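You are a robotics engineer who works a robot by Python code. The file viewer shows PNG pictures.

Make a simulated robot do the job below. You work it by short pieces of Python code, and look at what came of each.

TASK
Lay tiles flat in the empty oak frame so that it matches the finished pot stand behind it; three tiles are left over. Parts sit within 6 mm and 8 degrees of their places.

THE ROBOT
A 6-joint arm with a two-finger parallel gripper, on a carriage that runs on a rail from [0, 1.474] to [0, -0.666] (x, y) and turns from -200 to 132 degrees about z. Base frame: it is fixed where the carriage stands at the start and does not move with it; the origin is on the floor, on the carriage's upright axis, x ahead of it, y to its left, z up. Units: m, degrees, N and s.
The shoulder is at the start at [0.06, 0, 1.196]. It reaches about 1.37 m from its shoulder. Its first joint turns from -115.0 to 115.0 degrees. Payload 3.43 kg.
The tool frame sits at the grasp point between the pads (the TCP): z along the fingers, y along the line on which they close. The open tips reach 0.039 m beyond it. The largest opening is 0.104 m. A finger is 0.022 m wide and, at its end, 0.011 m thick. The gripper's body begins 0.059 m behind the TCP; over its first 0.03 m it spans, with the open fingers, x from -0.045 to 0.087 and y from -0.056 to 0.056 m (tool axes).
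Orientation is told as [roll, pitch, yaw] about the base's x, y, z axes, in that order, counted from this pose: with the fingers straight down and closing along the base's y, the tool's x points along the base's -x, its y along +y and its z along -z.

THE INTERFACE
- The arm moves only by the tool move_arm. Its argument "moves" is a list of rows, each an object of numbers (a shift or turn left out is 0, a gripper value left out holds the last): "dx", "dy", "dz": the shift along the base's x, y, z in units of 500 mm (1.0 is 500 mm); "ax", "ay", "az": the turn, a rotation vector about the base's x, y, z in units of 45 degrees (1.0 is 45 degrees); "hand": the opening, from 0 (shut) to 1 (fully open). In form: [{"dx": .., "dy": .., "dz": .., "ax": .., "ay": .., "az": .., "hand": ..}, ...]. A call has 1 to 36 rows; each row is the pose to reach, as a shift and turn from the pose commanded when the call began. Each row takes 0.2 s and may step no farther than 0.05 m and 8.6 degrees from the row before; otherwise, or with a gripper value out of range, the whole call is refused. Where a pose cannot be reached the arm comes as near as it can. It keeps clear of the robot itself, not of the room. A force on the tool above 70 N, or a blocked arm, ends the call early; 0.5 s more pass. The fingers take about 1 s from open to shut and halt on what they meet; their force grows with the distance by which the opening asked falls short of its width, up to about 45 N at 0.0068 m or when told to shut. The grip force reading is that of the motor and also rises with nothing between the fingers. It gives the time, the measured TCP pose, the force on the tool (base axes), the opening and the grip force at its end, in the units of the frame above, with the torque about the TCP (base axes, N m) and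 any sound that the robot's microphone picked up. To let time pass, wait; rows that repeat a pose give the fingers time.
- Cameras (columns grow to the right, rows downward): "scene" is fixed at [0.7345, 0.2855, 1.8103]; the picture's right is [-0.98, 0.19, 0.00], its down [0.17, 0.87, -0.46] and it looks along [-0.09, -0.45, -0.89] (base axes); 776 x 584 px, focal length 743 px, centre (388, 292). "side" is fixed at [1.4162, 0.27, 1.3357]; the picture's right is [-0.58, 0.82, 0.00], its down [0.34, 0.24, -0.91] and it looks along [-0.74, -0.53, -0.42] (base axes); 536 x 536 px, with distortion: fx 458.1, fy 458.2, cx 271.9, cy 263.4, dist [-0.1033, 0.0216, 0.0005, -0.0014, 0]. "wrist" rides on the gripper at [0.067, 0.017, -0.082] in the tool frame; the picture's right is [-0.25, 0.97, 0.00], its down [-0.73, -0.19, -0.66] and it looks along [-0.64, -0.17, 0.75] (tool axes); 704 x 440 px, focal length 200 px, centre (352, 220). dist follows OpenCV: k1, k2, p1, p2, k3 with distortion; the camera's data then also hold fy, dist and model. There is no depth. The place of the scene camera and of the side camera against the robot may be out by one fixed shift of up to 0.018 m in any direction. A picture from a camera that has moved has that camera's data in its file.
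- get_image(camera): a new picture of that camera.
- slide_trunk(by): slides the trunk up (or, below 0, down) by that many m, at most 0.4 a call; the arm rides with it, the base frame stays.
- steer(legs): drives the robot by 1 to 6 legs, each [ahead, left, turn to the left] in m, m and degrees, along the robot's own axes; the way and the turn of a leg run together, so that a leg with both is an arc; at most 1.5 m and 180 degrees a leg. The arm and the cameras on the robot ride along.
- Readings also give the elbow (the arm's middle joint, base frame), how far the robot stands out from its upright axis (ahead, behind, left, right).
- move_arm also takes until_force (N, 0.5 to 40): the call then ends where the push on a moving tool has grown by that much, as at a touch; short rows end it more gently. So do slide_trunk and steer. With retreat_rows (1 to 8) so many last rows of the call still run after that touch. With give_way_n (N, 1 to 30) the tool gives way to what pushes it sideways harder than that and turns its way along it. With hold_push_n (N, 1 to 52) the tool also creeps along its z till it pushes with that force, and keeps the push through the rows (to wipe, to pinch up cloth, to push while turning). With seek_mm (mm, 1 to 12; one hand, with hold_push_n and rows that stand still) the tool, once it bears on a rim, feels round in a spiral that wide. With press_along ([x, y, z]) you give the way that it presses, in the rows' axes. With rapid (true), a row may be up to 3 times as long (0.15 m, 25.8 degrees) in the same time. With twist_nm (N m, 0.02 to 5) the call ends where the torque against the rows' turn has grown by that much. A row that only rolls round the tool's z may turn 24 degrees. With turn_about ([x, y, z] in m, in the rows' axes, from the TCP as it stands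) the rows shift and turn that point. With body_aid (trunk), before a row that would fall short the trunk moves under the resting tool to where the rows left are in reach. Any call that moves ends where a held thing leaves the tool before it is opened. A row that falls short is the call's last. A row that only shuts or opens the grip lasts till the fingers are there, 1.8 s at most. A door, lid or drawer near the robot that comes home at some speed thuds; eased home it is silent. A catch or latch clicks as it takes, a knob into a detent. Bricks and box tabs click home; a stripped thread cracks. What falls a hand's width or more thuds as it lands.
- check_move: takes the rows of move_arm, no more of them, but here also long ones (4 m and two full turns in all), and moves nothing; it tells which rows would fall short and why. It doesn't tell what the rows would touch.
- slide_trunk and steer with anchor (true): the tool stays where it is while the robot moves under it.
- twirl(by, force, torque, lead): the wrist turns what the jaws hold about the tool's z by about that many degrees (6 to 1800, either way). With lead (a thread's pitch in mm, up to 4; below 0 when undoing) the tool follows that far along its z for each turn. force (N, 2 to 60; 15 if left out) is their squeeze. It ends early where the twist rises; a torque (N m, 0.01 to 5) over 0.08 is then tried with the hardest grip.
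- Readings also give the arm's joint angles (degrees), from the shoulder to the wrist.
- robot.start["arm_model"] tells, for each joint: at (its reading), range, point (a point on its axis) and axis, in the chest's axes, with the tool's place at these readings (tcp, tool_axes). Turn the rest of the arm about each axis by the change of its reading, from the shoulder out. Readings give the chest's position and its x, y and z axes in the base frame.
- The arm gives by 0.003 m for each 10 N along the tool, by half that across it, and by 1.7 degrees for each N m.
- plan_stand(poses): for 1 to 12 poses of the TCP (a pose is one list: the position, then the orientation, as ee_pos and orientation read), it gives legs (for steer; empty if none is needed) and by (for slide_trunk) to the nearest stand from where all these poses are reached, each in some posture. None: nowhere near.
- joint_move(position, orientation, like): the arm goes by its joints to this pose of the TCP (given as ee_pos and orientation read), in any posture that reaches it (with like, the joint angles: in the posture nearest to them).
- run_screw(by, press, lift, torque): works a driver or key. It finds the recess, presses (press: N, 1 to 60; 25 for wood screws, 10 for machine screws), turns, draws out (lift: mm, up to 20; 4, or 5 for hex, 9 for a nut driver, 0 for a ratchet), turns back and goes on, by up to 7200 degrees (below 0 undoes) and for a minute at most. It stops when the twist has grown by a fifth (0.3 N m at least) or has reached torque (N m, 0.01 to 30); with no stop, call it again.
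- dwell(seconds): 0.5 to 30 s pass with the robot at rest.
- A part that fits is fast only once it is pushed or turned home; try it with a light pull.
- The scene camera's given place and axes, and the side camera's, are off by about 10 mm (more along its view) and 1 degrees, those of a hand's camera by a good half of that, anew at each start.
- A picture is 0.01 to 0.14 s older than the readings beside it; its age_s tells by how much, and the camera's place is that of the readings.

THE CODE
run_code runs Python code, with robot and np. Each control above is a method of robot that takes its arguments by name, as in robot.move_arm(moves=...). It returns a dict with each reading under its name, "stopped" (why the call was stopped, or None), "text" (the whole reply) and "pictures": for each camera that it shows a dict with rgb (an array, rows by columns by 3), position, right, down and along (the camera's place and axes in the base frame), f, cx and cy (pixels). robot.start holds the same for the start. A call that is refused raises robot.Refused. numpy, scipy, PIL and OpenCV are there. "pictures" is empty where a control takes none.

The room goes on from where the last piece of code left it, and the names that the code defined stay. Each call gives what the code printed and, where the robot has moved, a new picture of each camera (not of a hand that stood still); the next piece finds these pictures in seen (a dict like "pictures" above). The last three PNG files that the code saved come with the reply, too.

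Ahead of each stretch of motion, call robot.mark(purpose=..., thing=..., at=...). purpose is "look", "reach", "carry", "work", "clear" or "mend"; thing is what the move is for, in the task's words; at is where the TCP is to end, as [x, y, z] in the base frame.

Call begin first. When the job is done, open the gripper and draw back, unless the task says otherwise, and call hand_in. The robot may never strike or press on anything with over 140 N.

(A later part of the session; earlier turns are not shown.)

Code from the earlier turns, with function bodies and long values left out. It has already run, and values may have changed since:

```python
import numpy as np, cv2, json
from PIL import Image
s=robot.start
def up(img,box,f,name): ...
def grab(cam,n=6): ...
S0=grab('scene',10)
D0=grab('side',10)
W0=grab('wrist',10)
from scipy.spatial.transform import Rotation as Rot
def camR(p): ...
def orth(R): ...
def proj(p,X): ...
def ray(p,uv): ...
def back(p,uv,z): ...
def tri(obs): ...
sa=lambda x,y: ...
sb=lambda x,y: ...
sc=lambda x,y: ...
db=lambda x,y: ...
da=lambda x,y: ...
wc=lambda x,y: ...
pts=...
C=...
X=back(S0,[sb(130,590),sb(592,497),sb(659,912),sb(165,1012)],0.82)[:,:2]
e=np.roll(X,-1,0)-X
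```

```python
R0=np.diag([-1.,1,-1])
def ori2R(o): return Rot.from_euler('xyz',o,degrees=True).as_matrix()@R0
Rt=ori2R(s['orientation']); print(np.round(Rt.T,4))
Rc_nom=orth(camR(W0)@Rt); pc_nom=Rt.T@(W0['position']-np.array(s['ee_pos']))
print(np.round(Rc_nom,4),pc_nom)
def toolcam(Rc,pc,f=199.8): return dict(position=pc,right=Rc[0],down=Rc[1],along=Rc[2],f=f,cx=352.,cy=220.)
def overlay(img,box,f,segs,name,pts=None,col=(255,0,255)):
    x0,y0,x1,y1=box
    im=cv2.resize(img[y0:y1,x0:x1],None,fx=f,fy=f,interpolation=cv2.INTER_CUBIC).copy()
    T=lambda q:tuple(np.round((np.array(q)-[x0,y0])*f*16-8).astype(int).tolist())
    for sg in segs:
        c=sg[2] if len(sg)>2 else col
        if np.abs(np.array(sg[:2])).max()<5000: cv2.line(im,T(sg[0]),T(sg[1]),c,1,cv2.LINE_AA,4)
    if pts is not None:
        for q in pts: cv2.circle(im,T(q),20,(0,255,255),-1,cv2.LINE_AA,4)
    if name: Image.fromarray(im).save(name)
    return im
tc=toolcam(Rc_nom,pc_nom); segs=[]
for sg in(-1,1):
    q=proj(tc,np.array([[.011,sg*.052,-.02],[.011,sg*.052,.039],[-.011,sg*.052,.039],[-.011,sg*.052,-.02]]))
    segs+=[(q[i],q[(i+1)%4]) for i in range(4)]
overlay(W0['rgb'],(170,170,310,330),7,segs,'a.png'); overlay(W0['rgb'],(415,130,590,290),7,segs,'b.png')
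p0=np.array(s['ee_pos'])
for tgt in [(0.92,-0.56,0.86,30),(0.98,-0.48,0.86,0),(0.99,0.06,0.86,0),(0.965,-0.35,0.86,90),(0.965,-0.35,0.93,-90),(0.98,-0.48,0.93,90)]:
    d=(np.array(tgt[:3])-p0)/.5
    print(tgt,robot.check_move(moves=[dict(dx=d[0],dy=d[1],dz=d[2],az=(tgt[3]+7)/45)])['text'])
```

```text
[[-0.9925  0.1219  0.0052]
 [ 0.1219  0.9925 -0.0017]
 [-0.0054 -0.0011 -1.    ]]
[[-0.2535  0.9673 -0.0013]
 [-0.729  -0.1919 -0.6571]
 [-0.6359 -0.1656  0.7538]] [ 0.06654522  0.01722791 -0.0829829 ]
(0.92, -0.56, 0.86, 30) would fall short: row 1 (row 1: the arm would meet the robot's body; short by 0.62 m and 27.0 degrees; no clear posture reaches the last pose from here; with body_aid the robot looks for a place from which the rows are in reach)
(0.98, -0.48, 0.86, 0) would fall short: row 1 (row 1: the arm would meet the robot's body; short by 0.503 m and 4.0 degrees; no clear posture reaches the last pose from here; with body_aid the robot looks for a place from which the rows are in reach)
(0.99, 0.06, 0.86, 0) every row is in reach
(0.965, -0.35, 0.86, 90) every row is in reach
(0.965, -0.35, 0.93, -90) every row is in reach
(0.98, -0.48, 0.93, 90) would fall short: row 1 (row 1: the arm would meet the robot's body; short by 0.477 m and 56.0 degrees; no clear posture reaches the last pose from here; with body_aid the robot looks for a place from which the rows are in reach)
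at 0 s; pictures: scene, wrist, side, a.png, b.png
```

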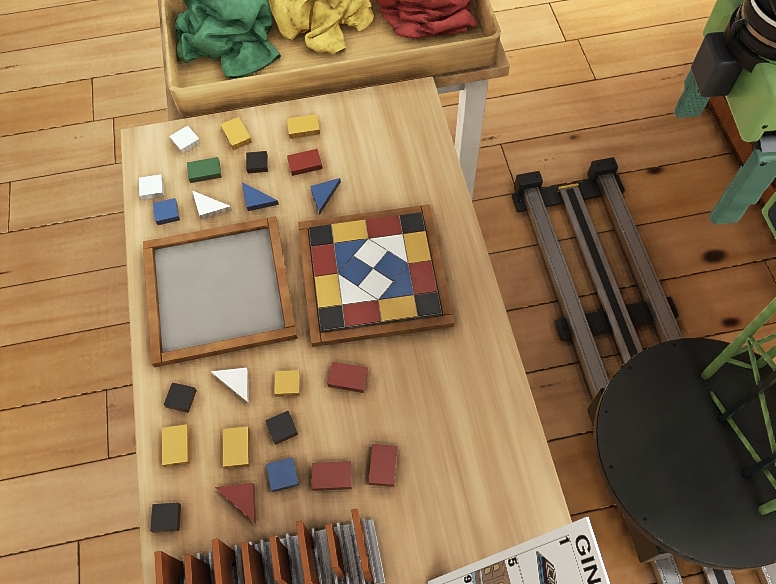

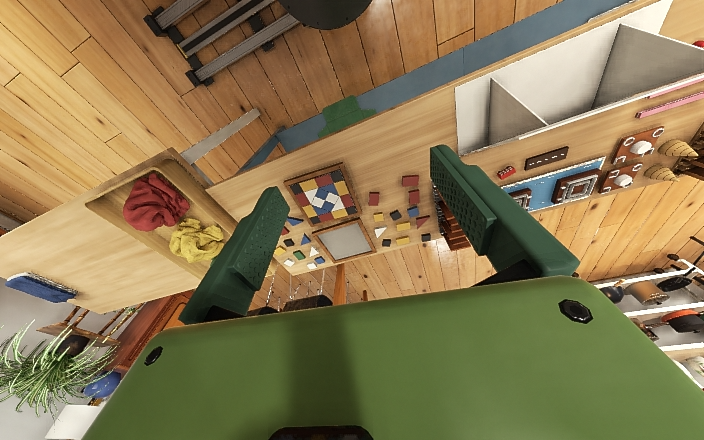

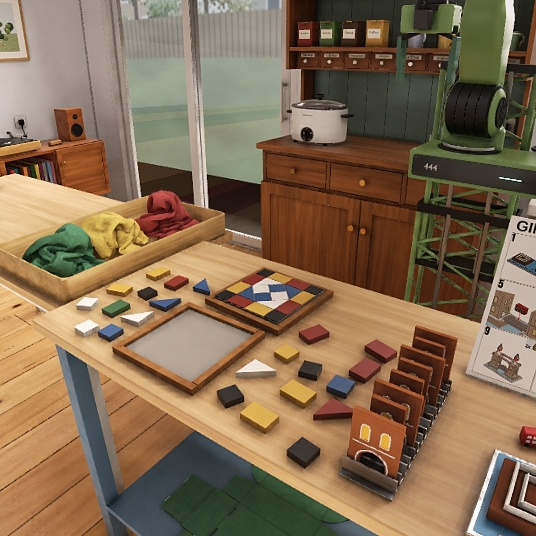

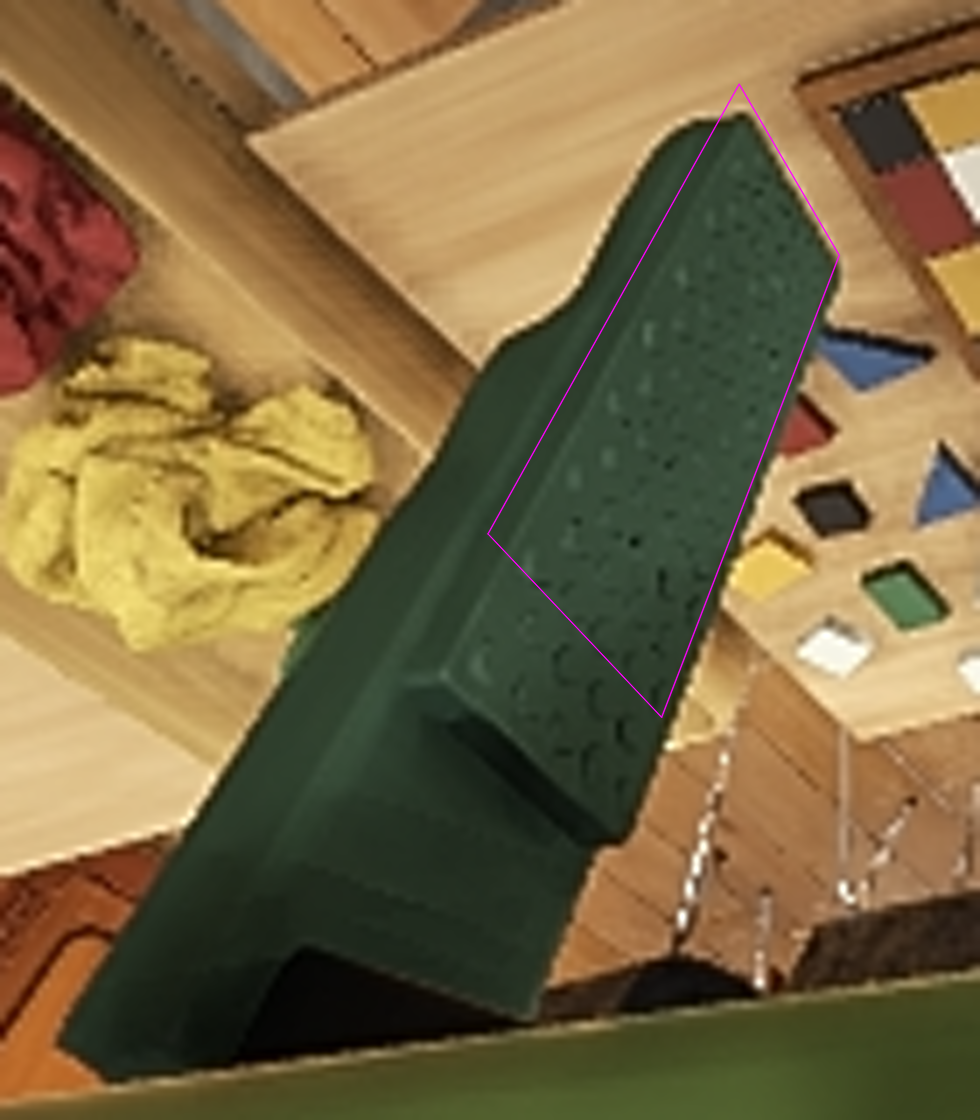

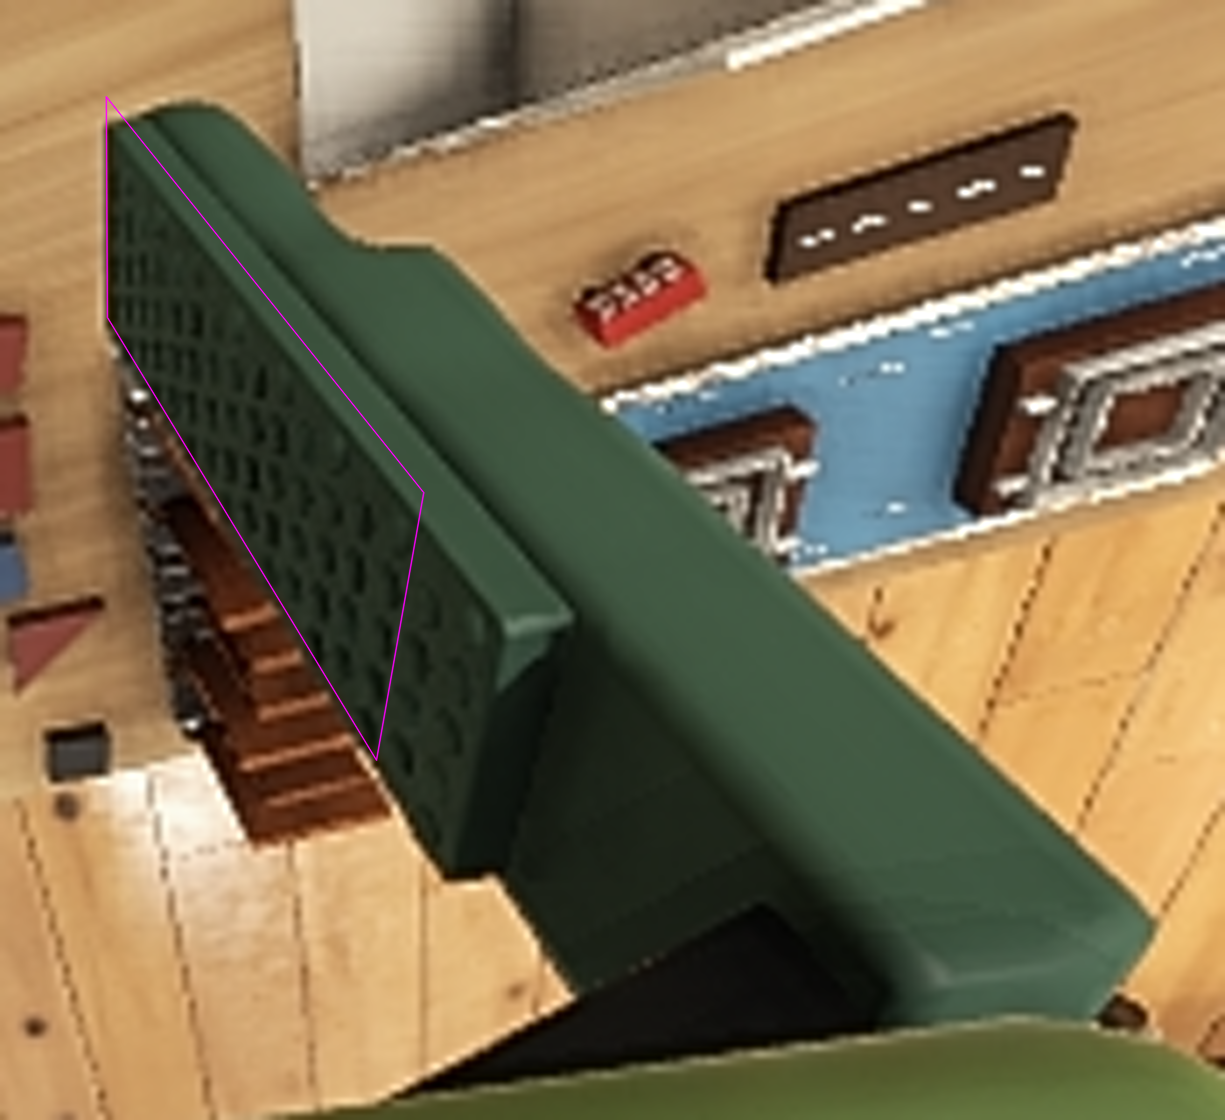

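```python
ps=[[0.92,-0.56,0.855,0,0,30],[0.98,-0.48,0.855,0,0,0],[0.99,0.06,0.855,0,0,0],[0.965,-0.35,0.855,0,0,90],[0.72,-0.55,0.855,0,0,0],[0.70,0.045,0.855,0,0,-105],
[0.70,-0.41,0.855,0,0,-130],[0.83,-0.56,0.855,0,0,108],[0.97,-0.04,0.855,0,0,90],[0.98,-0.48,0.93,0,0,-90],[0.72,-0.09,0.855,0,0,-20],[0.82,-0.2,0.855,0,0,-90]]
print(robot.plan_stand(poses=ps)['text'])
print(robot.plan_stand(poses=[[p[0],p[1],p[2]-0.02,0,0,p[5]] for p in ps])['text'])
print(robot.plan_stand(poses=[[p[0]+0.02,p[1]-0.02,p[2],0,0,p[5]] for p in ps])['text'])
for tgt in [(0.92,-0.29,0.855,30),(0.98,-0.21,0.855,0),(0.99,0.33,0.855,0),(0.72,-0.28,0.855,0),(0.70,0.315,0.855,-105),(0.97,0.23,0.855,90),(1.0,0.35,0.84,90),(0.93,-0.31,0.84,-60)]:
    d=(np.array(tgt[:3])-p0)/.5
    print(tgt,robot.check_move(moves=[dict(dx=d[0],dy=d[1],dz=d[2],az=(tgt[3]+7)/45)])['text'])
```

```text
legs: None
by: None
legs: None
by: None
legs: None
by: None
(0.92, -0.29, 0.855, 30) every row is in reach
(0.98, -0.21, 0.855, 0) every row is in reach
(0.99, 0.33, 0.855, 0) every row is in reach
(0.72, -0.28, 0.855, 0) would fall short: row 1 (row 1: the arm would meet the robot's body; short by 0.123 m and 1.0 degrees; no clear posture reaches the last pose from here; it does with the tool turned by [-15.0, 0.0, 0.0] degrees about the base axes; with body_aid the robot looks for a place from which the rows are in reach)
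(0.7, 0.315, 0.855, -105) would fall short: row 1 (row 1: joint 3 at its end (1 is at the shoulder); short by 0.648 m and 96.0 degrees; no clear posture reaches the last pose from here; it does with the tool turned by [8.0, 29.0, 0.0] degrees about the base axes; with body_aid the robot looks for a place from which the rows are in reach)
(0.97, 0.23, 0.855, 90) every row is in reach
(1.0, 0.35, 0.84, 90) every row is in reach
(0.93, -0.31, 0.84, -60) every row is in reach
at 0 s; pictures: scene, wrist, side
```

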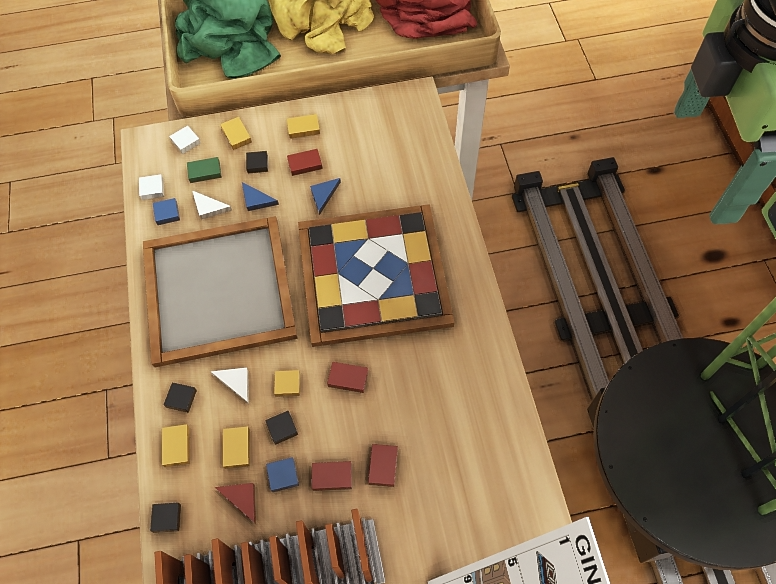

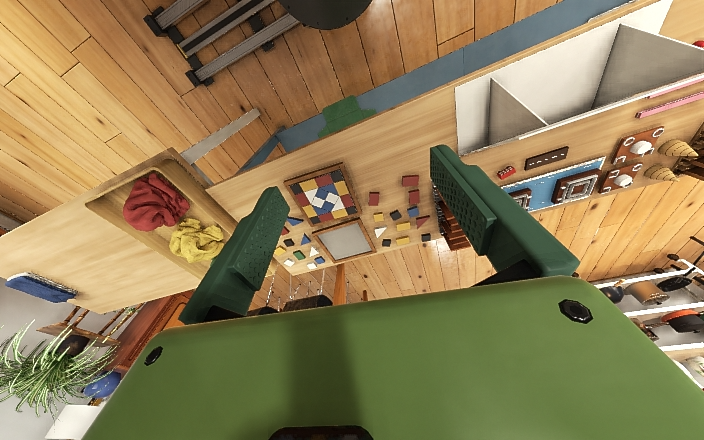

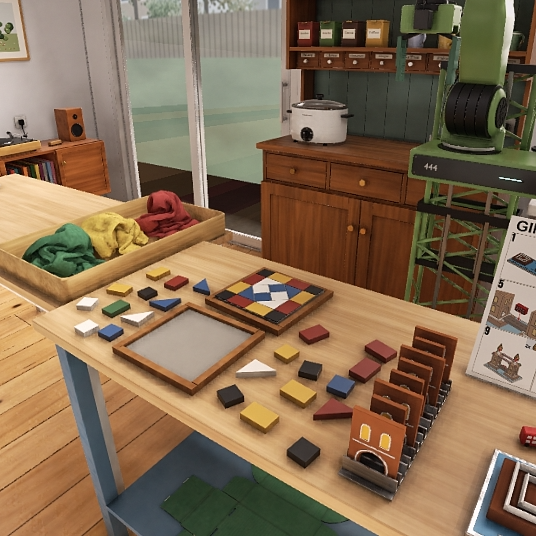

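```python
def chk(tgts):
    rows=[]
    for tgt in tgts:
        d=(np.array(tgt[:3])-p0)/.5
        rows.append(dict(dx=d[0],dy=d[1],dz=d[2],az=(tgt[3]+7)/45))
    return robot.check_move(moves=rows)
for z in (0.855,0.955,1.055,1.155,0.755):
    for x in (0.7,0.85,0.98):
        out=[]
        for sg in(-1,1):
            r=chk([(x,0,z+0.1,0)]+[(x,sg*y,z,0) for y in np.arange(0.1,0.62,0.025)])
            out.append(r['text'][:110])
        print(z,x,out)
```

```text
0.855 0.7 ['would fall short: row 9, 10, 11, 12, 13, 14, 15, 16, 17, 18, 19, 20, 21, 22 (row 9: the arm would meet the rob', 'would fall short: row 9, 10, 11, 12, 13, 14, 15, 16, 17, 18, 19, 20, 21, 22 (row 9: the arm would meet the rob']
0.855 0.85 ["would fall short: row 11, 12, 13, 14, 15, 16, 17, 18, 19, 20, 21, 22 (row 11: the arm would meet the robot's b", "would fall short: row 11, 12, 13, 14, 15, 16, 17, 18, 19, 20, 21, 22 (row 11: the arm would meet the robot's b"]
0.855 0.98 ["would fall short: row 13, 14, 15, 16, 17, 18, 19, 20, 21, 22 (row 13: the arm would meet the robot's body; sho", "would fall short: row 13, 14, 15, 16, 17, 18, 19, 20, 21, 22 (row 13: the arm would meet the robot's body; sho"]
0.955 0.7 ['would fall short: row 9, 10, 11, 12, 13, 14, 15, 16, 17, 18, 19, 20, 21, 22 (row 9: the arm would meet the rob', 'would fall short: row 9, 10, 11, 12, 13, 14, 15, 16, 17, 18, 19, 20, 21, 22 (row 9: the arm would meet the rob']
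0.955 0.85 ["would fall short: row 11, 12, 13, 14, 15, 16, 17, 18, 19, 20, 21, 22 (row 11: the arm would meet the robot's b", "would fall short: row 11, 12, 13, 14, 15, 16, 17, 18, 19, 20, 21, 22 (row 11: the arm would meet the robot's b"]
0.955 0.98 ["would fall short: row 13, 14, 15, 16, 17, 18, 19, 20, 21, 22 (row 13: the arm would meet the robot's body; sho", "would fall short: row 13, 14, 15, 16, 17, 18, 19, 20, 21, 22 (row 13: the arm would meet the robot's body; sho"]
1.055 0.7 ['would fall short: row 9, 10, 11, 12, 13, 14, 15, 16, 17, 18, 19, 20, 21, 22 (row 9: the arm would meet the rob', 'would fall short: row 9, 10, 11, 12, 13, 14, 15, 16, 17, 18, 19, 20, 21, 22 (row 9: the arm would meet the rob']
1.055 0.85 ["would fall short: row 11, 12, 13, 14, 15, 16, 17, 18, 19, 20, 21, 22 (row 11: the arm would meet the robot's b", "would fall short: row 11, 12, 13, 14, 15, 16, 17, 18, 19, 20, 21, 22 (row 11: the arm would meet the robot's b"]
1.055 0.98 ["would fall short: row 13, 14, 15, 16, 17, 18, 19, 20, 21, 22 (row 13: the arm would meet the robot's body; sho", "would fall short: row 13, 14, 15, 16, 17, 18, 19, 20, 21, 22 (row 13: the arm would meet the robot's body; sho"]
1.155 0.7 ['would fall short: row 9, 10, 11, 12, 13, 14, 15, 16, 17, 18, 19, 20, 21, 22 (row 9: the arm would meet the rob', 'would fall short: row 9, 10, 11, 12, 13, 14, 15, 16, 17, 18, 19, 20, 21, 22 (row 9: the arm would meet the rob']
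1.155 0.85 ["would fall short: row 11, 12, 13, 14, 15, 16, 17, 18, 19, 20, 21, 22 (row 11: the arm would meet the robot's b", "would fall short: row 11, 12, 13, 14, 15, 16, 17, 18, 19, 20, 21, 22 (row 11: the arm would meet the robot's b"]
1.155 0.98 ["would fall short: row 13, 14, 15, 16, 17, 18, 19, 20, 21, 22 (row 13: the arm would meet the robot's body; sho", "would fall short: row 13, 14, 15, 16, 17, 18, 19, 20, 21, 22 (row 13: the arm would meet the robot's body; sho"]
0.755 0.7 ['would fall short: row 1, 9, 10, 11, 12, 13, 14, 15, 16, 17, 18, 19, 20, 21, 22 (row 1: joint 3 at its end (1 i', 'would fall short: row 1, 8, 9, 10, 11, 12, 13, 14, 15, 16, 17, 18, 19, 20, 21, 22 (row 1: joint 3 at its end (']
0.755 0.85 ["would fall short: row 11, 12, 13, 14, 15, 16, 17, 18, 19, 20, 21, 22 (row 11: the arm would meet the robot's b", "would fall short: row 11, 12, 13, 14, 15, 16, 17, 18, 19, 20, 21, 22 (row 11: the arm would meet the robot's b"]
0.755 0.98 ["would fall short: row 13, 14, 15, 16, 17, 18, 19, 20, 21, 22 (row 13: the arm would meet the robot's body; sho", "would fall short: row 13, 14, 15, 16, 17, 18, 19, 20, 21, 22 (row 13: the arm would meet the robot's body; sho"]
at 0 s; pictures: scene, wrist, side
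```

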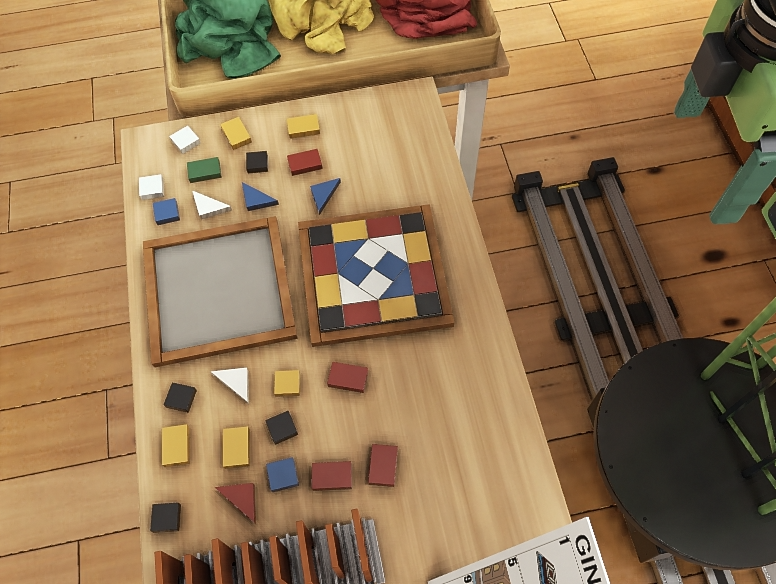

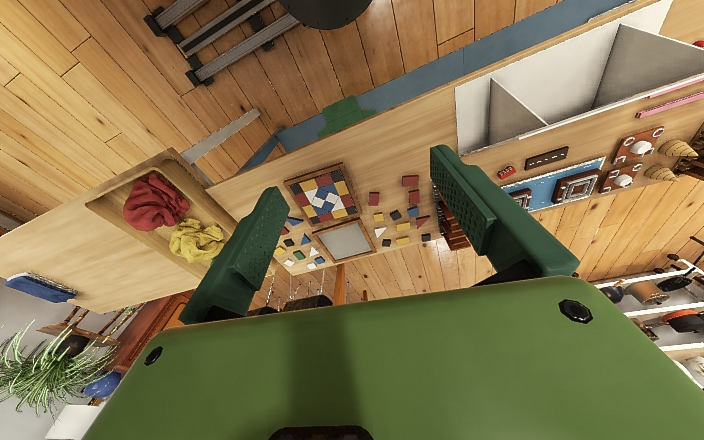

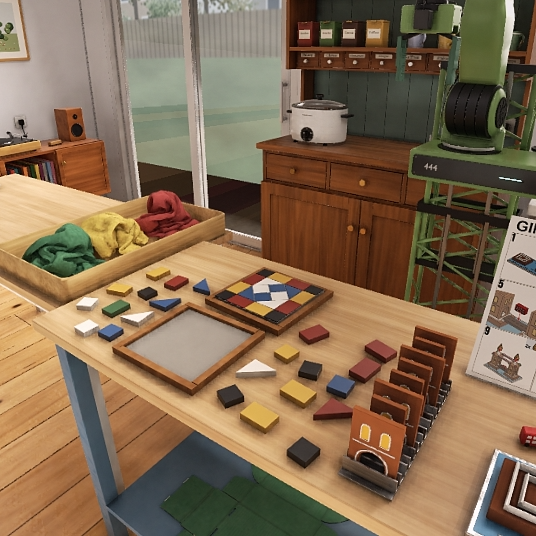

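```python
import pickle,time
VIEWS=[]   # wrist views: dict(img,pos,R,w,tag)
LOG=[]
def rd(r): return {k:r[k] for k in ('t','ee_pos','orientation','wrist_force','wrist_torque','gripper_width','grip_force','stopped') if k in r}
def add_view(r,tag,n=3):
    ps=[];ims=[];rs=[]
    for i in range(n):
        q=robot.get_image(camera='wrist'); p=q['pictures']['wrist']; ps.append(p); ims.append(p['rgb'].astype(np.float32)); rs.append(q)
    p=ps[-1]
    v=dict(tag=tag,img=np.mean(ims,0),cam={k:p[k] for k in p if k!='rgb'},r=rd(r))
    VIEWS.append(v); return v
VIEWS.append(dict(tag='start',img=W0['f32'],cam={k:W0[k] for k in W0 if k not in('rgb','f32')},r=rd(s)))
CMD=dict(p=np.array(s['ee_pos']),R=ori2R(s['orientation']),hand=1.0)
def yawR(y): return ori2R([0,0,y])
def cur_yaw(): 
    M=CMD['R']@R0.T; return np.degrees(np.arctan2(M[1,0],M[0,0]))
def dense_path(wps,rad):
    W=[np.array(w,float) for w in wps]; out=[W[0]]
    def seg(a,b):
        for t in np.linspace(0,1,40)[1:]: out.append(a+(b-a)*t)
    prev=W[0]
    for i in range(1,len(W)-1):
        a,b,c=W[i-1],W[i],W[i+1]
        la=np.linalg.norm((b-a)[:3])+1e-9; lc=np.linalg.norm((c-b)[:3])+1e-9
        rr=rad[i-1] if hasattr(rad,'__len__') else rad
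        s0=b+(a-b)*min(rr/la,.5); s1=b+(c-b)*min(rr/lc,.5)
        seg(prev,s0)
        for t in np.linspace(0,1,30)[1:]: out.append((1-t)**2*s0+2*t*(1-t)*b+t*t*s1)
        prev=s1
    seg(prev,W[-1]); return np.array(out)
def plan(wps,step=0.04,astep=7.8,rad=0.03,nmin=2):
    """wps: x,y,z,yaw (the start is added); returns poses per row"""
    D=dense_path([list(CMD['p'])+[cur_yaw()]]+[list(w) for w in wps],rad)
    c=np.maximum(np.linalg.norm(np.diff(D[:,:3],axis=0),axis=1)/step,np.abs(np.diff(D[:,3]))/astep)+1e-9
    S=np.concatenate([[0],np.cumsum(c)]); L=S[-1]
    n=nmin
    while True:
        k=np.arange(n); v=np.minimum(1,np.minimum((k+0.8)/2.5,(n-k-0.4)/3.0))
        if v.sum()>=L: break
        n+=1
    sv=np.cumsum(v)/v.sum()*L
    return np.stack([np.interp(sv,S,D[:,j]) for j in range(4)],1)
def to_rows(poses,hands=None,tilt=None):
    rows=[]
    for i,q in enumerate(poses):
        d=(q[:3]-CMD['p'])/.5
        Rd=yawR(q[3])
        if tilt is not None: Rd=Rot.from_rotvec(np.radians(tilt)).as_matrix()@Rd
        a=np.degrees(Rot.from_matrix(Rd@CMD['R'].T).as_rotvec())/45
        row=dict(dx=float(d[0]),dy=float(d[1]),dz=float(d[2]),ax=float(a[0]),ay=float(a[1]),az=float(a[2]))
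        if hands is not None and hands[i] is not None: row['hand']=float(hands[i])
        rows.append(row)
    return rows,Rd
def run(poses,hands=None,tilt=None,check=True,**kw):
    rows,Rd=to_rows(poses,hands,tilt)
    if check:
        c=robot.check_move(moves=rows)
        if 'every row' not in c['text']: raise RuntimeError(c['text'])
    r=robot.move_arm(moves=rows,**kw)
    if r['stopped']:
        print('STOPPED',r['stopped']); CMD['p']=np.array(r['ee_pos']); CMD['R']=ori2R(r['orientation'])
    else:
        CMD['p']=np.array(poses[-1][:3]); CMD['R']=Rd
    if hands is not None:
        h=[x for x in hands if x is not None]
        if h: CMD['hand']=h[-1]
    LOG.append((np.array(poses[-1]),rd(r)))
    return r
robot.mark(purpose='reach',thing='black corner tile',at=[0.957,-0.108,0.86])
r=robot.steer(legs=[[0,-0.17,0]]); print(r['text'])
CMD['p']=np.array(r['ee_pos']); CMD['R']=ori2R(r['orientation'])
add_view(r,'afterSteer')
P=plan([(0.80,-0.14,1.02,-18)],step=0.045); print(len(P))
r=run(P,hands=[None]*len(P)); print(r['text'])
v=add_view(r,'way1'); print(v['cam'])
q=robot.get_image(camera='wrist'); print({k:q[k] for k in q if k!='pictures'})
```

```text
t: 1.8
ee_pos: [0.3919, -0.2186, 1.314]
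orientation: [-0.1, 0.3, -6.9]
wrist_force: [-0.2, -0.4, -0.4]
wrist_torque: [0.01, 0.01, 0.02]
gripper_width: 0.1043
grip_force: 0.1
joint angles: [7.6, -0.4, 0.0, 146.7, -0.1, 34.0, -0.5]
elbow: [0.1002, -0.1837, 1.8872]
trunk travel left (down, up): [-0.811, 0.179]
robot x, y, heading: [-0.0015, -0.174, -0.1]
stands out: [0.457, 0.267, 1.879, 0.721]
chest position: [-0.0013, -0.1745, 1.1962]
chest axes: [[1.0, 0.0013, 0.0], [-0.0013, 1.0, 0.0002], [0.0, -0.0002, 1.0]]
14
t: 5.1
ee_pos: [0.7994, -0.1405, 1.0193]
orientation: [0.2, 0.2, -18.2]
wrist_force: [0.3, -0.6, 0.0]
wrist_torque: [-0.03, -0.04, 0.0]
gripper_width: 0.1043
grip_force: 0.1
joint angles: [-2.5, 45.7, 0.0, 112.4, 0.7, 21.9, 20.1]
elbow: [0.5845, -0.1497, 1.644]
joints allow a turn about the tool's z of: [150.0, -190.0]
trunk travel left (down, up): [-0.811, 0.179]
robot x, y, heading: [0.0, -0.1763, 0.2]
stands out: [0.858, 0.267, 1.88, 0.721]
chest position: [-0.0013, -0.1749, 1.1962]
chest axes: [[1.0, 0.0014, 0.0001], [-0.0014, 1.0, -0.0001], [-0.0001, 0.0001, 1.0]]
{'position': array([ 0.742 , -0.103 ,  1.1019]), 'right': array([0.5427, 0.8399, 0.0024]), 'down': array([ 0.6347, -0.412 ,  0.6538]), 'along': array([ 0.5501, -0.3533, -0.7567]), 'f': 199.8, 'cx': 352.0, 'cy': 220.0, 'age_s': 0.084}
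{'stopped': None, 'text': 'taken', 'taken': ''}
at 5 s; pictures: scene, wrist, side
```

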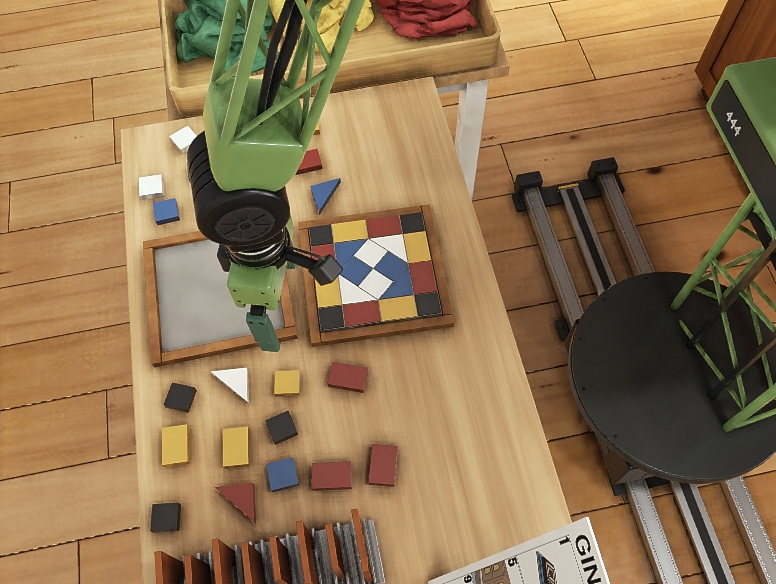

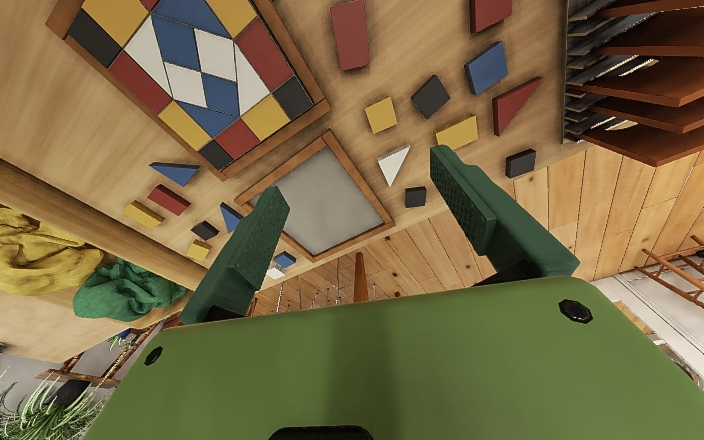

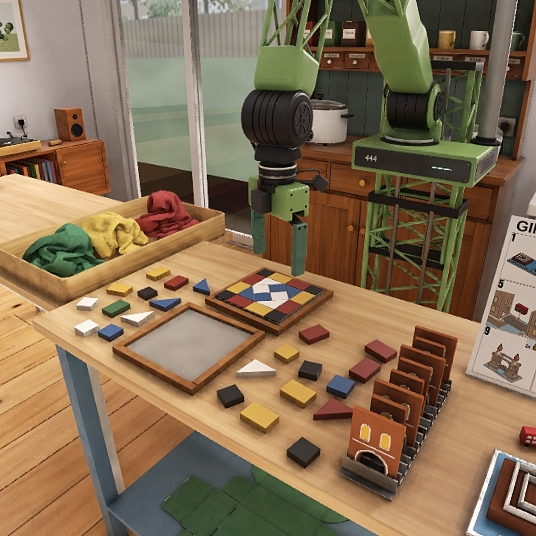

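```python
src=r'''
import numpy as np, cv2
from scipy.spatial.transform import Rotation as Rot
from scipy.optimize import least_squares
from scipy.ndimage import map_coordinates, gaussian_filter1d
def rz(t): c,s=np.cos(t),np.sin(t); return np.array([[c,-s],[s,c]])
def tile_poly(kind,G):
    if kind=='co': a=G['a'][0]/2; return np.array([[-a,-a],[a,-a],[a,a],[-a,a]])
    if kind=='sq': a=G['s'][0]/2; return np.array([[-a,-a],[a,-a],[a,a],[-a,a]])
    if kind=='re': a=G['a'][0]/2; b=G['b'][0]/2; return np.array([[-b,-a],[b,-a],[b,a],[-b,a]])
    if kind=='tr': H=G['L'][0]/2**.5; return np.array([[-H,-H/2],[H,-H/2],[0,H/2]])
SQ=np.array([[-1,-1],[1,-1],[1,1],[-1,1.]])
def obj_verts(key,G):
    """top ring then bottom ring"""
    o=OBJ[key]; q=G[key]; zt=G['zt'][0]
    if o['kind'] in('frame','model'):
        Po=SQ*G['O'][0]@rz(q[2]).T+q[:2]; Pi=SQ*G['I'][0]@rz(q[2]).T+q[:2]
        f=lambda P,z:np.c_[P,np.full(len(P),z)]
        return np.vstack([f(Po,zt+G['hr'][0]),f(Po,zt),f(Pi,zt+G['hr'][0]),f(Pi,zt+G['hb'][0])])
    Pl=tile_poly(o['kind'],G); t=G['t'][0]; n=len(Pl)
    if o['on']=='hand':   # q: x,y,theta,ztop(rel. TCP, up),rx,ry in the upright hand frame
        X=np.vstack([np.c_[Pl,np.zeros(n)],np.c_[Pl,np.full(n,-t)]])
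        Rm=Rot.from_rotvec([q[4],q[5],0]).as_matrix()@Rot.from_rotvec([0,0,q[2]]).as_matrix()
        return X@Rm.T+[q[0],q[1],q[3]]
    z0=zt+(G['hb'][0] if o['on']=='bed' else 0)
    P=Pl@rz(q[2]).T+q[:2]
    return np.vstack([np.c_[P,np.full(n,z0+t)],np.c_[P,np.full(n,z0)]])
def tool_pose(v,G):
    """TCP position and upright-hand rotation (identity at yaw 0)"""
    d=G[v['key']]
    return v['p']+d[:3], Rot.from_rotvec(d[3:]).as_matrix()@v['U']
def view_cam(v,G):
    if v['type']=='wrist':
        p,U=tool_pose(v,G); Rt=U@R0; m=G['mount']
        Rc=Rc_nom@Rot.from_rotvec(m[3:]).as_matrix().T@Rt.T
        return dict(position=p+Rt@(pc_nom+m[:3]),right=Rc[0],down=Rc[1],along=Rc[2],f=199.8*(1+G['wf'][0]),cx=352.+G['wf'][1],cy=220.+G['wf'][2])
    c=dict(v['cam']); d=G[v['key']]
    Rc=orth(camR(c))@Rot.from_rotvec(d[3:]).as_matrix().T
    c.update(position=c['position']+d[:3],right=Rc[0],down=Rc[1],along=Rc[2]); return c
def world_verts(key,G,v):
    V=obj_verts(key,G)
    if OBJ[key].get('on')=='hand':
        p,U=tool_pose(v,G); V=V@U.T+p
    return V
def prisms_of(key,G,v):
    V=world_verts(key,G,v); k=OBJ[key]['kind']
    if k=='frame' or k=='model':
        out=[(np.array([V[i,:2],V[(i+1)%4,:2],V[8+(i+1)%4,:2],V[8+i,:2]]),V[4,2],V[0,2]) for i in range(4)]
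        if k=='model':
            c=V[8:12,:2].mean(0); out.append((c+(V[8:12,:2]-c)*0.985,V[4,2],V[12,2]+G['t'][0]))
        return out
    n=len(V)//2; return [(V[:n,:2],V[n:,2].mean(),V[:n,2].mean())]
def occluded(X,cpos,prisms,eps=0.0004):
    D=cpos-X; L=np.linalg.norm(D,axis=1); D=D/L[:,None]; occ=np.zeros(len(X),bool)
    for P,z0,z1 in prisms:
        t0=np.full(len(X),0.); t1=L.copy()
        e=np.roll(P,-1,0)-P; nn=np.c_[e[:,1],-e[:,0]]; nn/=np.linalg.norm(nn,axis=1)[:,None]
        N=np.vstack([np.c_[nn,np.zeros(len(P))],[0,0,1],[0,0,-1]]); b=np.r_[(nn*P).sum(1),z1,-z0]-eps
        num=b[None]-X@N.T; den=D@N.T; den=np.where(np.abs(den)<1e-9,1e-9,den); tt=num/den
        t0=np.maximum(t0,np.where(den<0,tt,-1e9).max(1)); t1=np.minimum(t1,np.where(den>0,tt,1e9).min(1))
        occ|=t1>t0
    return occ
def obj_edges(key,V,cpos):
    """(i,j,type,partner) ; type T=top silhouette, C=crease top/side, B=bottom, V=vertical silhouette"""
    k=OBJ[key]['kind']; E=[]
    def ring(o,n,sg,bottom=True,vert=False):
        fr=[]
        for i in range(n):
            j=(i+1)%n; e=V[o+j]-V[o+i]; nn=sg*np.array([e[1],-e[0],0]); front=nn@(cpos-V[o+i])>0; fr.append(front)
            E.append((o+i,o+j,'C' if front else 'T',(o+n+i,o+n+j)))
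            if front and bottom: E.append((o+n+i,o+n+j,'B',(o+i,o+j)))
        if vert:
            for i in range(n):
                if fr[i]!=fr[i-1]: E.append((o+i,o+n+i,'V',None))
    if k=='frame': ring(0,4,1); ring(8,4,-1)
    elif k=='model': ring(0,4,1)
    else: ring(0,len(V)//2,1,vert=True)
    return E
def hand_mask(img):
    im=cv2.GaussianBlur(img.astype(np.float32),(0,0),0.7)
    m=((im[...,1]>im[...,0]*1.08+2)&(im[...,1]>im[...,2]*1.03+1)).astype(np.uint8)
    m=cv2.morphologyEx(m,cv2.MORPH_OPEN,np.ones((3,3),np.uint8))
    m=cv2.morphologyEx(m,cv2.MORPH_CLOSE,np.ones((5,5),np.uint8))
    yy,xx=np.mgrid[:img.shape[0],:img.shape[1]]
    m[yy>305-(xx-200)*0.12]=1
    return cv2.dilate(m,np.ones((5,5),np.uint8))>0
def measure(v,G,rng=1.5,keys=None,minlen=5):
    c=view_cam(v,G); img=v['img']; H,W=img.shape[:2]; M=[]
    pr={k:prisms_of(k,G,v) for k in v['objs']}
    allp=[p for k in pr for p in pr[k]]
    for key in (keys or v['objs']):
        V=world_verts(key,G,v)
        if (((V-c['position'])@c['along'])<0.02).any(): continue
        U=proj(c,V)
        if U[:,0].max()<0 or U[:,0].min()>W or U[:,1].max()<0 or U[:,1].min()>H: continue
        cen=V[:,:2].mean(0)
        near=[p for p in allp if np.linalg.norm(p[0].mean(0)-cen)<(0.25 if OBJ[key]['kind'] in('frame','model') else 0.16)]
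        for i,j,ty,par in obj_edges(key,V,c['position']):
            Lp=np.linalg.norm(U[j]-U[i])
            if Lp<minlen+2: continue
            n=int(min(max(Lp,6),120)); mg=min(0.3,max(1.5/Lp,0.06 if OBJ[key]['kind']!='frame' else 0.02)); ts=np.linspace(mg,1-mg,n)
            X=V[i]+(V[j]-V[i])*ts[:,None]; u=proj(c,X)
            d=(U[j]-U[i])/Lp; nn=np.array([-d[1],d[0]])
            sep=99
            if par is not None: sep=abs((proj(c,(V[par[0]]+V[par[1]])/2)[0]-proj(c,(V[i]+V[j])/2)[0])@nn)
            if ty in 'CB' and sep<2.2: continue
            ok=(u[:,0]>4)&(u[:,0]<W-4)&(u[:,1]>4)&(u[:,1]<H-4)
            if v.get('mask') is not None: ok&=~v['mask'][np.clip(u[:,1].astype(int),0,H-1),np.clip(u[:,0].astype(int),0,W-1)]
            if ok.sum()<4: continue
            ok&=~occluded(X,c['position'],near)
            if ok.sum()<4 or ok.mean()*Lp<minlen: continue
            ts=ts[ok]; u=u[ok]
            r_=min(rng,sep*0.5) if ty in 'CB' else rng
            offs=np.arange(-r_-2,r_+2.01,0.125)
            # split in up to 3 runs
            ns=1 if len(ts)<12 else (2 if len(ts)<45 else 3)
            for idx in np.array_split(np.arange(len(ts)),ns):
                pts=u[idx][:,None,:]+offs[None,:,None]*nn
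                prof=np.stack([map_coordinates(v['spl'][ch],[pts[...,1]-.5,pts[...,0]-.5],order=3,prefilter=False,mode='nearest').mean(0) for ch in range(3)],1)
                g=gaussian_filter1d(prof,3.0,axis=0,order=1)*8; gm=np.linalg.norm(g,axis=1)
                ins=np.abs(offs)<=r_
                pk=[q for q in range(1,len(offs)-1) if ins[q] and gm[q]>=gm[q-1] and gm[q]>gm[q+1]]
                if not pk: continue
                q=max(pk,key=lambda q:gm[q]*(1-0.3*(offs[q]/r_)**2))
                if gm[q]<7: continue
                o=offs[q]+0.125*0.5*(gm[q-1]-gm[q+1])/(gm[q-1]-2*gm[q]+gm[q+1]-1e-9)
                tm=ts[idx].mean(); um=proj(c,V[i]+(V[j]-V[i])*tm)[0]
                sig=np.hypot(0.2,4/gm[q])*(1.3 if ty=='C' else 1)*(1.5 if len(idx)<7 else 1)*(1.6 if (ty in 'CB' and sep<4) else 1)
                M.append(dict(key=key,i=i,j=j,t=tm,uv=um+o*nn,n=nn,sig=sig,ty=ty,g=gm[q],o=o))
    return M
def prep(v):
    from scipy.ndimage import spline_filter
    v['spl']=[spline_filter(v['img'][...,ch].astype(np.float32),order=3,output=np.float32) for ch in range(3)]
def pack_view(v):
    M=v['M']; g={}
    for m in M: g.setdefault(m['key'],[]).append(m)
    v['pk']={k:(np.array([m['i'] for m in L]),np.array([m['j'] for m in L]),np.array([m['t'] for m in L]),np.array([m['uv'] for m in L]),np.array([m['n'] for m in L]),np.array([m['sig'] for m in L])) for k,L in g.items()}
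def res_block(v,key,G,c=None):
    c=c or view_cam(v,G); i,j,t,uv,n,sig=v['pk'][key]; V=world_verts(key,G,v)
    return ((proj(c,V[i]+(V[j]-V[i])*t[:,None])-uv)*n).sum(1)/sig
GLOB=['zt','t','a','b','s','L','O','I','hr','hb']
def solve(views,G,free,iters=4,extra=None,verbose=False):
    off={};n=0
    for k in free: off[k]=n; n+=len(G[k])
    for it in range(iters):
        Hs=np.zeros((n,n)); gs=np.zeros(n); allr=[]
        for v in views:
            if not v['pk']: continue
            keys=list(v['pk']); c=view_cam(v,G)
            r0={k:res_block(v,k,G,c) for k in keys}; r=np.concatenate([r0[k] for k in keys]); allr.append(r)
            st=np.cumsum([0]+[len(r0[k]) for k in keys]); cols=[];ix=[]
            camk=[v['key']]+(['mount','wf'] if v['type']=='wrist' else [])
            for b in camk+GLOB+keys:
                if b not in off: continue
                for q in range(len(G[b])):
                    old=G[b][q]; G[b][q]=old+1e-6; col=np.zeros(len(r))
                    if b in keys:
                        a=keys.index(b); col[st[a]:st[a+1]]=(res_block(v,b,G,c)-r0[b])/1e-6
                    else:
                        c2=view_cam(v,G) if b in camk else c
                        col=(np.concatenate([res_block(v,k,G,c2) for k in keys])-r)/1e-6
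                    G[b][q]=old; cols.append(col); ix.append(off[b]+q)
            if not cols: continue
            J=np.array(cols).T; w=1/(1+(r/2.0)**2)*v.get('w',1)
            Hs[np.ix_(ix,ix)]+=J.T@(J*w[:,None]); gs[ix]+=J.T@(w*r)
        for k in free:
            mu,sg=PRI[k]; sl=slice(off[k],off[k]+len(G[k])); Hs[sl,sl]+=np.diag(1/sg**2); gs[sl]+=(G[k]-mu)/sg**2
        if extra is not None:
            for fn,deps in extra:
                r=fn(G); cols=[];ix=[]
                for b in deps:
                    if b not in off: continue
                    for q in range(len(G[b])):
                        old=G[b][q]; G[b][q]=old+1e-6; cols.append((fn(G)-r)/1e-6); G[b][q]=old; ix.append(off[b]+q)
                if cols:
                    J=np.array(cols).T; w=1/(1+(r/3.0)**2); Hs[np.ix_(ix,ix)]+=J.T@(J*w[:,None]); gs[ix]+=J.T@(w*r)
        dx=-np.linalg.solve(Hs,gs)
        for k in free: G[k]=G[k]+dx[off[k]:off[k]+len(G[k])]
        if verbose and allr: rr=np.concatenate(allr); print(it,len(rr),'med|r|',np.round(np.median(np.abs(rr)),3))
    sd=np.sqrt(np.diag(np.linalg.inv(Hs)))
    return {k:sd[off[k]:off[k]+len(G[k])] for k in free}
def draw(v,G,box,f,name,pts=True):
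    c=view_cam(v,G); segs=[]
    for key in v['objs']:
        V=world_verts(key,G,v)
        if (((V-c['position'])@c['along'])<0.02).any(): continue
        U=proj(c,V)
        for i,j,ty,par in obj_edges(key,V,c['position']): segs.append((U[i],U[j]))
    return overlay(np.clip(v['img'],0,255).astype(np.uint8),box,f,segs,name,[m['uv'] for m in v.get('M',[])] if pts else None)
'''
open('ba.py','w').write(src); exec(src)
for v in VIEWS:
    Rt_=ori2R(v['r']['orientation']); print(v['tag'],np.round(Rt_.T@(v['cam']['position']-np.array(v['r']['ee_pos'])),4), np.round(np.degrees(Rot.from_matrix(orth(camR(v['cam'])@Rt_)@Rc_nom.T).as_rotvec()),3))
```

```text
start [ 0.0665  0.0172 -0.083 ] [0. 0. 0.]
afterSteer [ 0.0667  0.0172 -0.0838] [0.04  0.046 0.063]
way1 [ 0.0665  0.018  -0.0823] [-0.006  0.052  0.063]
at 5 s; pictures: none, as the robot has not moved
```

```python
pc_nom=np.array([0.0667,0.0174,-0.0825])
G={};PRI={};OBJ={}
def setp(k,val,sg):
    G[k]=np.array(val,float).ravel(); PRI[k]=(G[k].copy(),np.ones(len(G[k]))*np.array(sg,float))
for k,val,sg in [('zt',.812,.03),('t',.012,.004),('a',.034,.003),('b',.052,.003),('s',.0362,.003),('L',.0505,.003),('O',.105,.005),('I',.0905,.004),('hr',.012,.004),('hb',.005,.004)]: setp(k,[val],sg)
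setp('mount',np.zeros(6),[.004]*3+[.012]*3); setp('wf',[0,0,0],[0.0005,0.1,0.1])
def mkview(v):
    v['type']='wrist'; c=v['cam']; Rt_=orth(camR(c)).T@Rc_nom
    v['U']=Rt_@R0.T; v['p']=c['position']-Rt_@pc_nom; v['key']='v_%d'%[id(x) for x in VIEWS].index(id(v))
    setp(v['key'],np.zeros(6),[.0004]*3+[.0015]*3); v['mask']=hand_mask(v['img']); prep(v); v['objs']=list(STATE); v['pk']={}
    return v
STATE=['frame','model']
OBJ['frame']=dict(kind='frame'); OBJ['model']=dict(kind='model')
setp('frame',[0.893,-0.283,np.radians(-1.1)],[.05,.05,.2]); setp('model',[0.66,-0.26,np.radians(2.5)],[.05,.05,.2])
CLICK=[]
for k,(t,fn,c) in C.items():
    uv=np.array([fn(*q) for q in c]); X=back(S0,uv,0.822)[:,:2]
    e1=X[1]-X[0]; e2=X[2]-X[1]
    if e1[0]*e2[1]-e1[1]*e2[0]<0: X=X[::-1]; uv=uv[::-1]
    Pl=tile_poly(t,G); best=None
    for sh in range(len(X)):
        Xs=np.roll(X,sh,0); A=Pl-Pl.mean(0); B=Xs-Xs.mean(0)
        th=np.arctan2((A[:,0]*B[:,1]-A[:,1]*B[:,0]).sum(),(A*B).sum()); e=np.linalg.norm(A@rz(th).T-B)+1e-5*abs(th)
        if best is None or e<best[0]: best=(e,th,Xs.mean(0)-rz(th)@Pl.mean(0),np.roll(uv,sh,0))
    OBJ[k]=dict(kind=t,on='table',name=k); setp(k,[best[2][0]+.005,best[2][1]-.005,best[1]],[.05,.05,.3]); STATE.append(k)
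    for i,u in enumerate(best[3]): CLICK.append(('scene',k,i,u))
VS=dict(type='fixed',key='scene',cam={k:S0[k] for k in S0 if k not in('rgb','f32')},img=S0['f32'],objs=list(STATE),pk={},tag='scene0')
VD=dict(type='fixed',key='side',cam={k:D0[k] for k in D0 if k not in('rgb','f32')},img=D0['f32'],objs=list(STATE),pk={},tag='side0')
prep(VS);prep(VD)
setp('scene',np.zeros(6),[.012]*3+[.018]*3); setp('side',np.zeros(6),[.012]*3+[.018]*3)
for v in VIEWS: mkview(v)
idx={'TL':1,'TR':0,'BR':3,'BL':2}
for k,(a,b,c) in pts.items():
    if k=='mC': continue
    o='model' if k[0]=='m' else 'frame'
    CLICK+=[('scene',o,idx[k[1:]],a),('side',o,idx[k[1:]],b),('v_0',o,idx[k[1:]],c)]
VK={'scene':VS,'side':VD,**{v['key']:v for v in VIEWS}}
CEN=[('side','K4',da(974,795)),('side','Y3',da(798,657)),('side','R4',da(1284,394)),('side','W1',da(109,207)),('side','Y2',da(392,86)),('side','R2',da(1017,327)),('side','W2',da(108,304)),
('v_0','K4',wc(1198,617)),('v_0','R4',wc(1088,220)),('v_0','W1',wc(238,789)),('v_0','K2',wc(921,653)),
('v_2','K2',np.array([415.5,198.5])),('v_2','K4',np.array([522,164.5])),('v_2','R2',np.array([350,35])),('v_2','Y2',np.array([142,214])),('v_2','B2',np.array([489,67.5]))]
def fclick(G):
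    cams={k:view_cam(VK[k],G) for k in('scene','side','v_0','v_2')}; r=[]
    for vk,k,i,u in CLICK: r.append((proj(cams[vk],obj_verts(k,G)[i])[0]-u)/0.6)
    for vk,k,u in CEN: r.append((proj(cams[vk],obj_verts(k,G)[:4].mean(0))[0]-u)/0.8)
    return np.concatenate(r)
allk=list(G)
t0=time.time(); sd=solve([],G,allk,iters=5,extra=[(fclick,allk)]); print(time.time()-t0,np.std(fclick(G)))
def show():
    print({k:round(G[k][0]*1000,2) for k in GLOB})
    for k in('mount','scene','side'): print(k,np.round(G[k][:3]*1000,2),np.round(np.degrees(G[k][3:]),3))
    print('wf',G['wf'],'frame',np.round(G['frame'][:2],4),np.degrees(G['frame'][2]).round(2),'model',np.round(G['model'][:2],4),np.degrees(G['model'][2]).round(2))
show()
draw(VIEWS[2],G,(30,0,580,290),3,'a.png'); draw(VD,G,(60,250,420,480),4,'b.png'); draw(VS,G,(120,100,470,550),3,'c.png')
```

```text
8.119146823883057 0.5078826050521791
{'zt': np.float64(804.21), 't': np.float64(10.02), 'a': np.float64(34.07), 'b': np.float64(51.77), 's': np.float64(36.07), 'L': np.float64(50.36), 'O': np.float64(104.03), 'I': np.float64(90.5), 'hr': np.float64(13.84), 'hb': np.float64(5.0)}
mount [-0.47  0.05 -2.46] [ 0.084  0.37  -0.137]
scene [  2.75   0.63 -11.33] [-0.433 -0.762 -0.188]
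side [-11.28  11.12  -9.5 ] [ 0.186 -0.397  0.26 ]
wf [-3.78514912e-05 -4.89134975e-03  6.93097245e-03] frame [ 0.8992 -0.2772] 0.87 model [ 0.6649 -0.2555] -3.03
at 5 s; pictures: a.png, b.png, c.png
```

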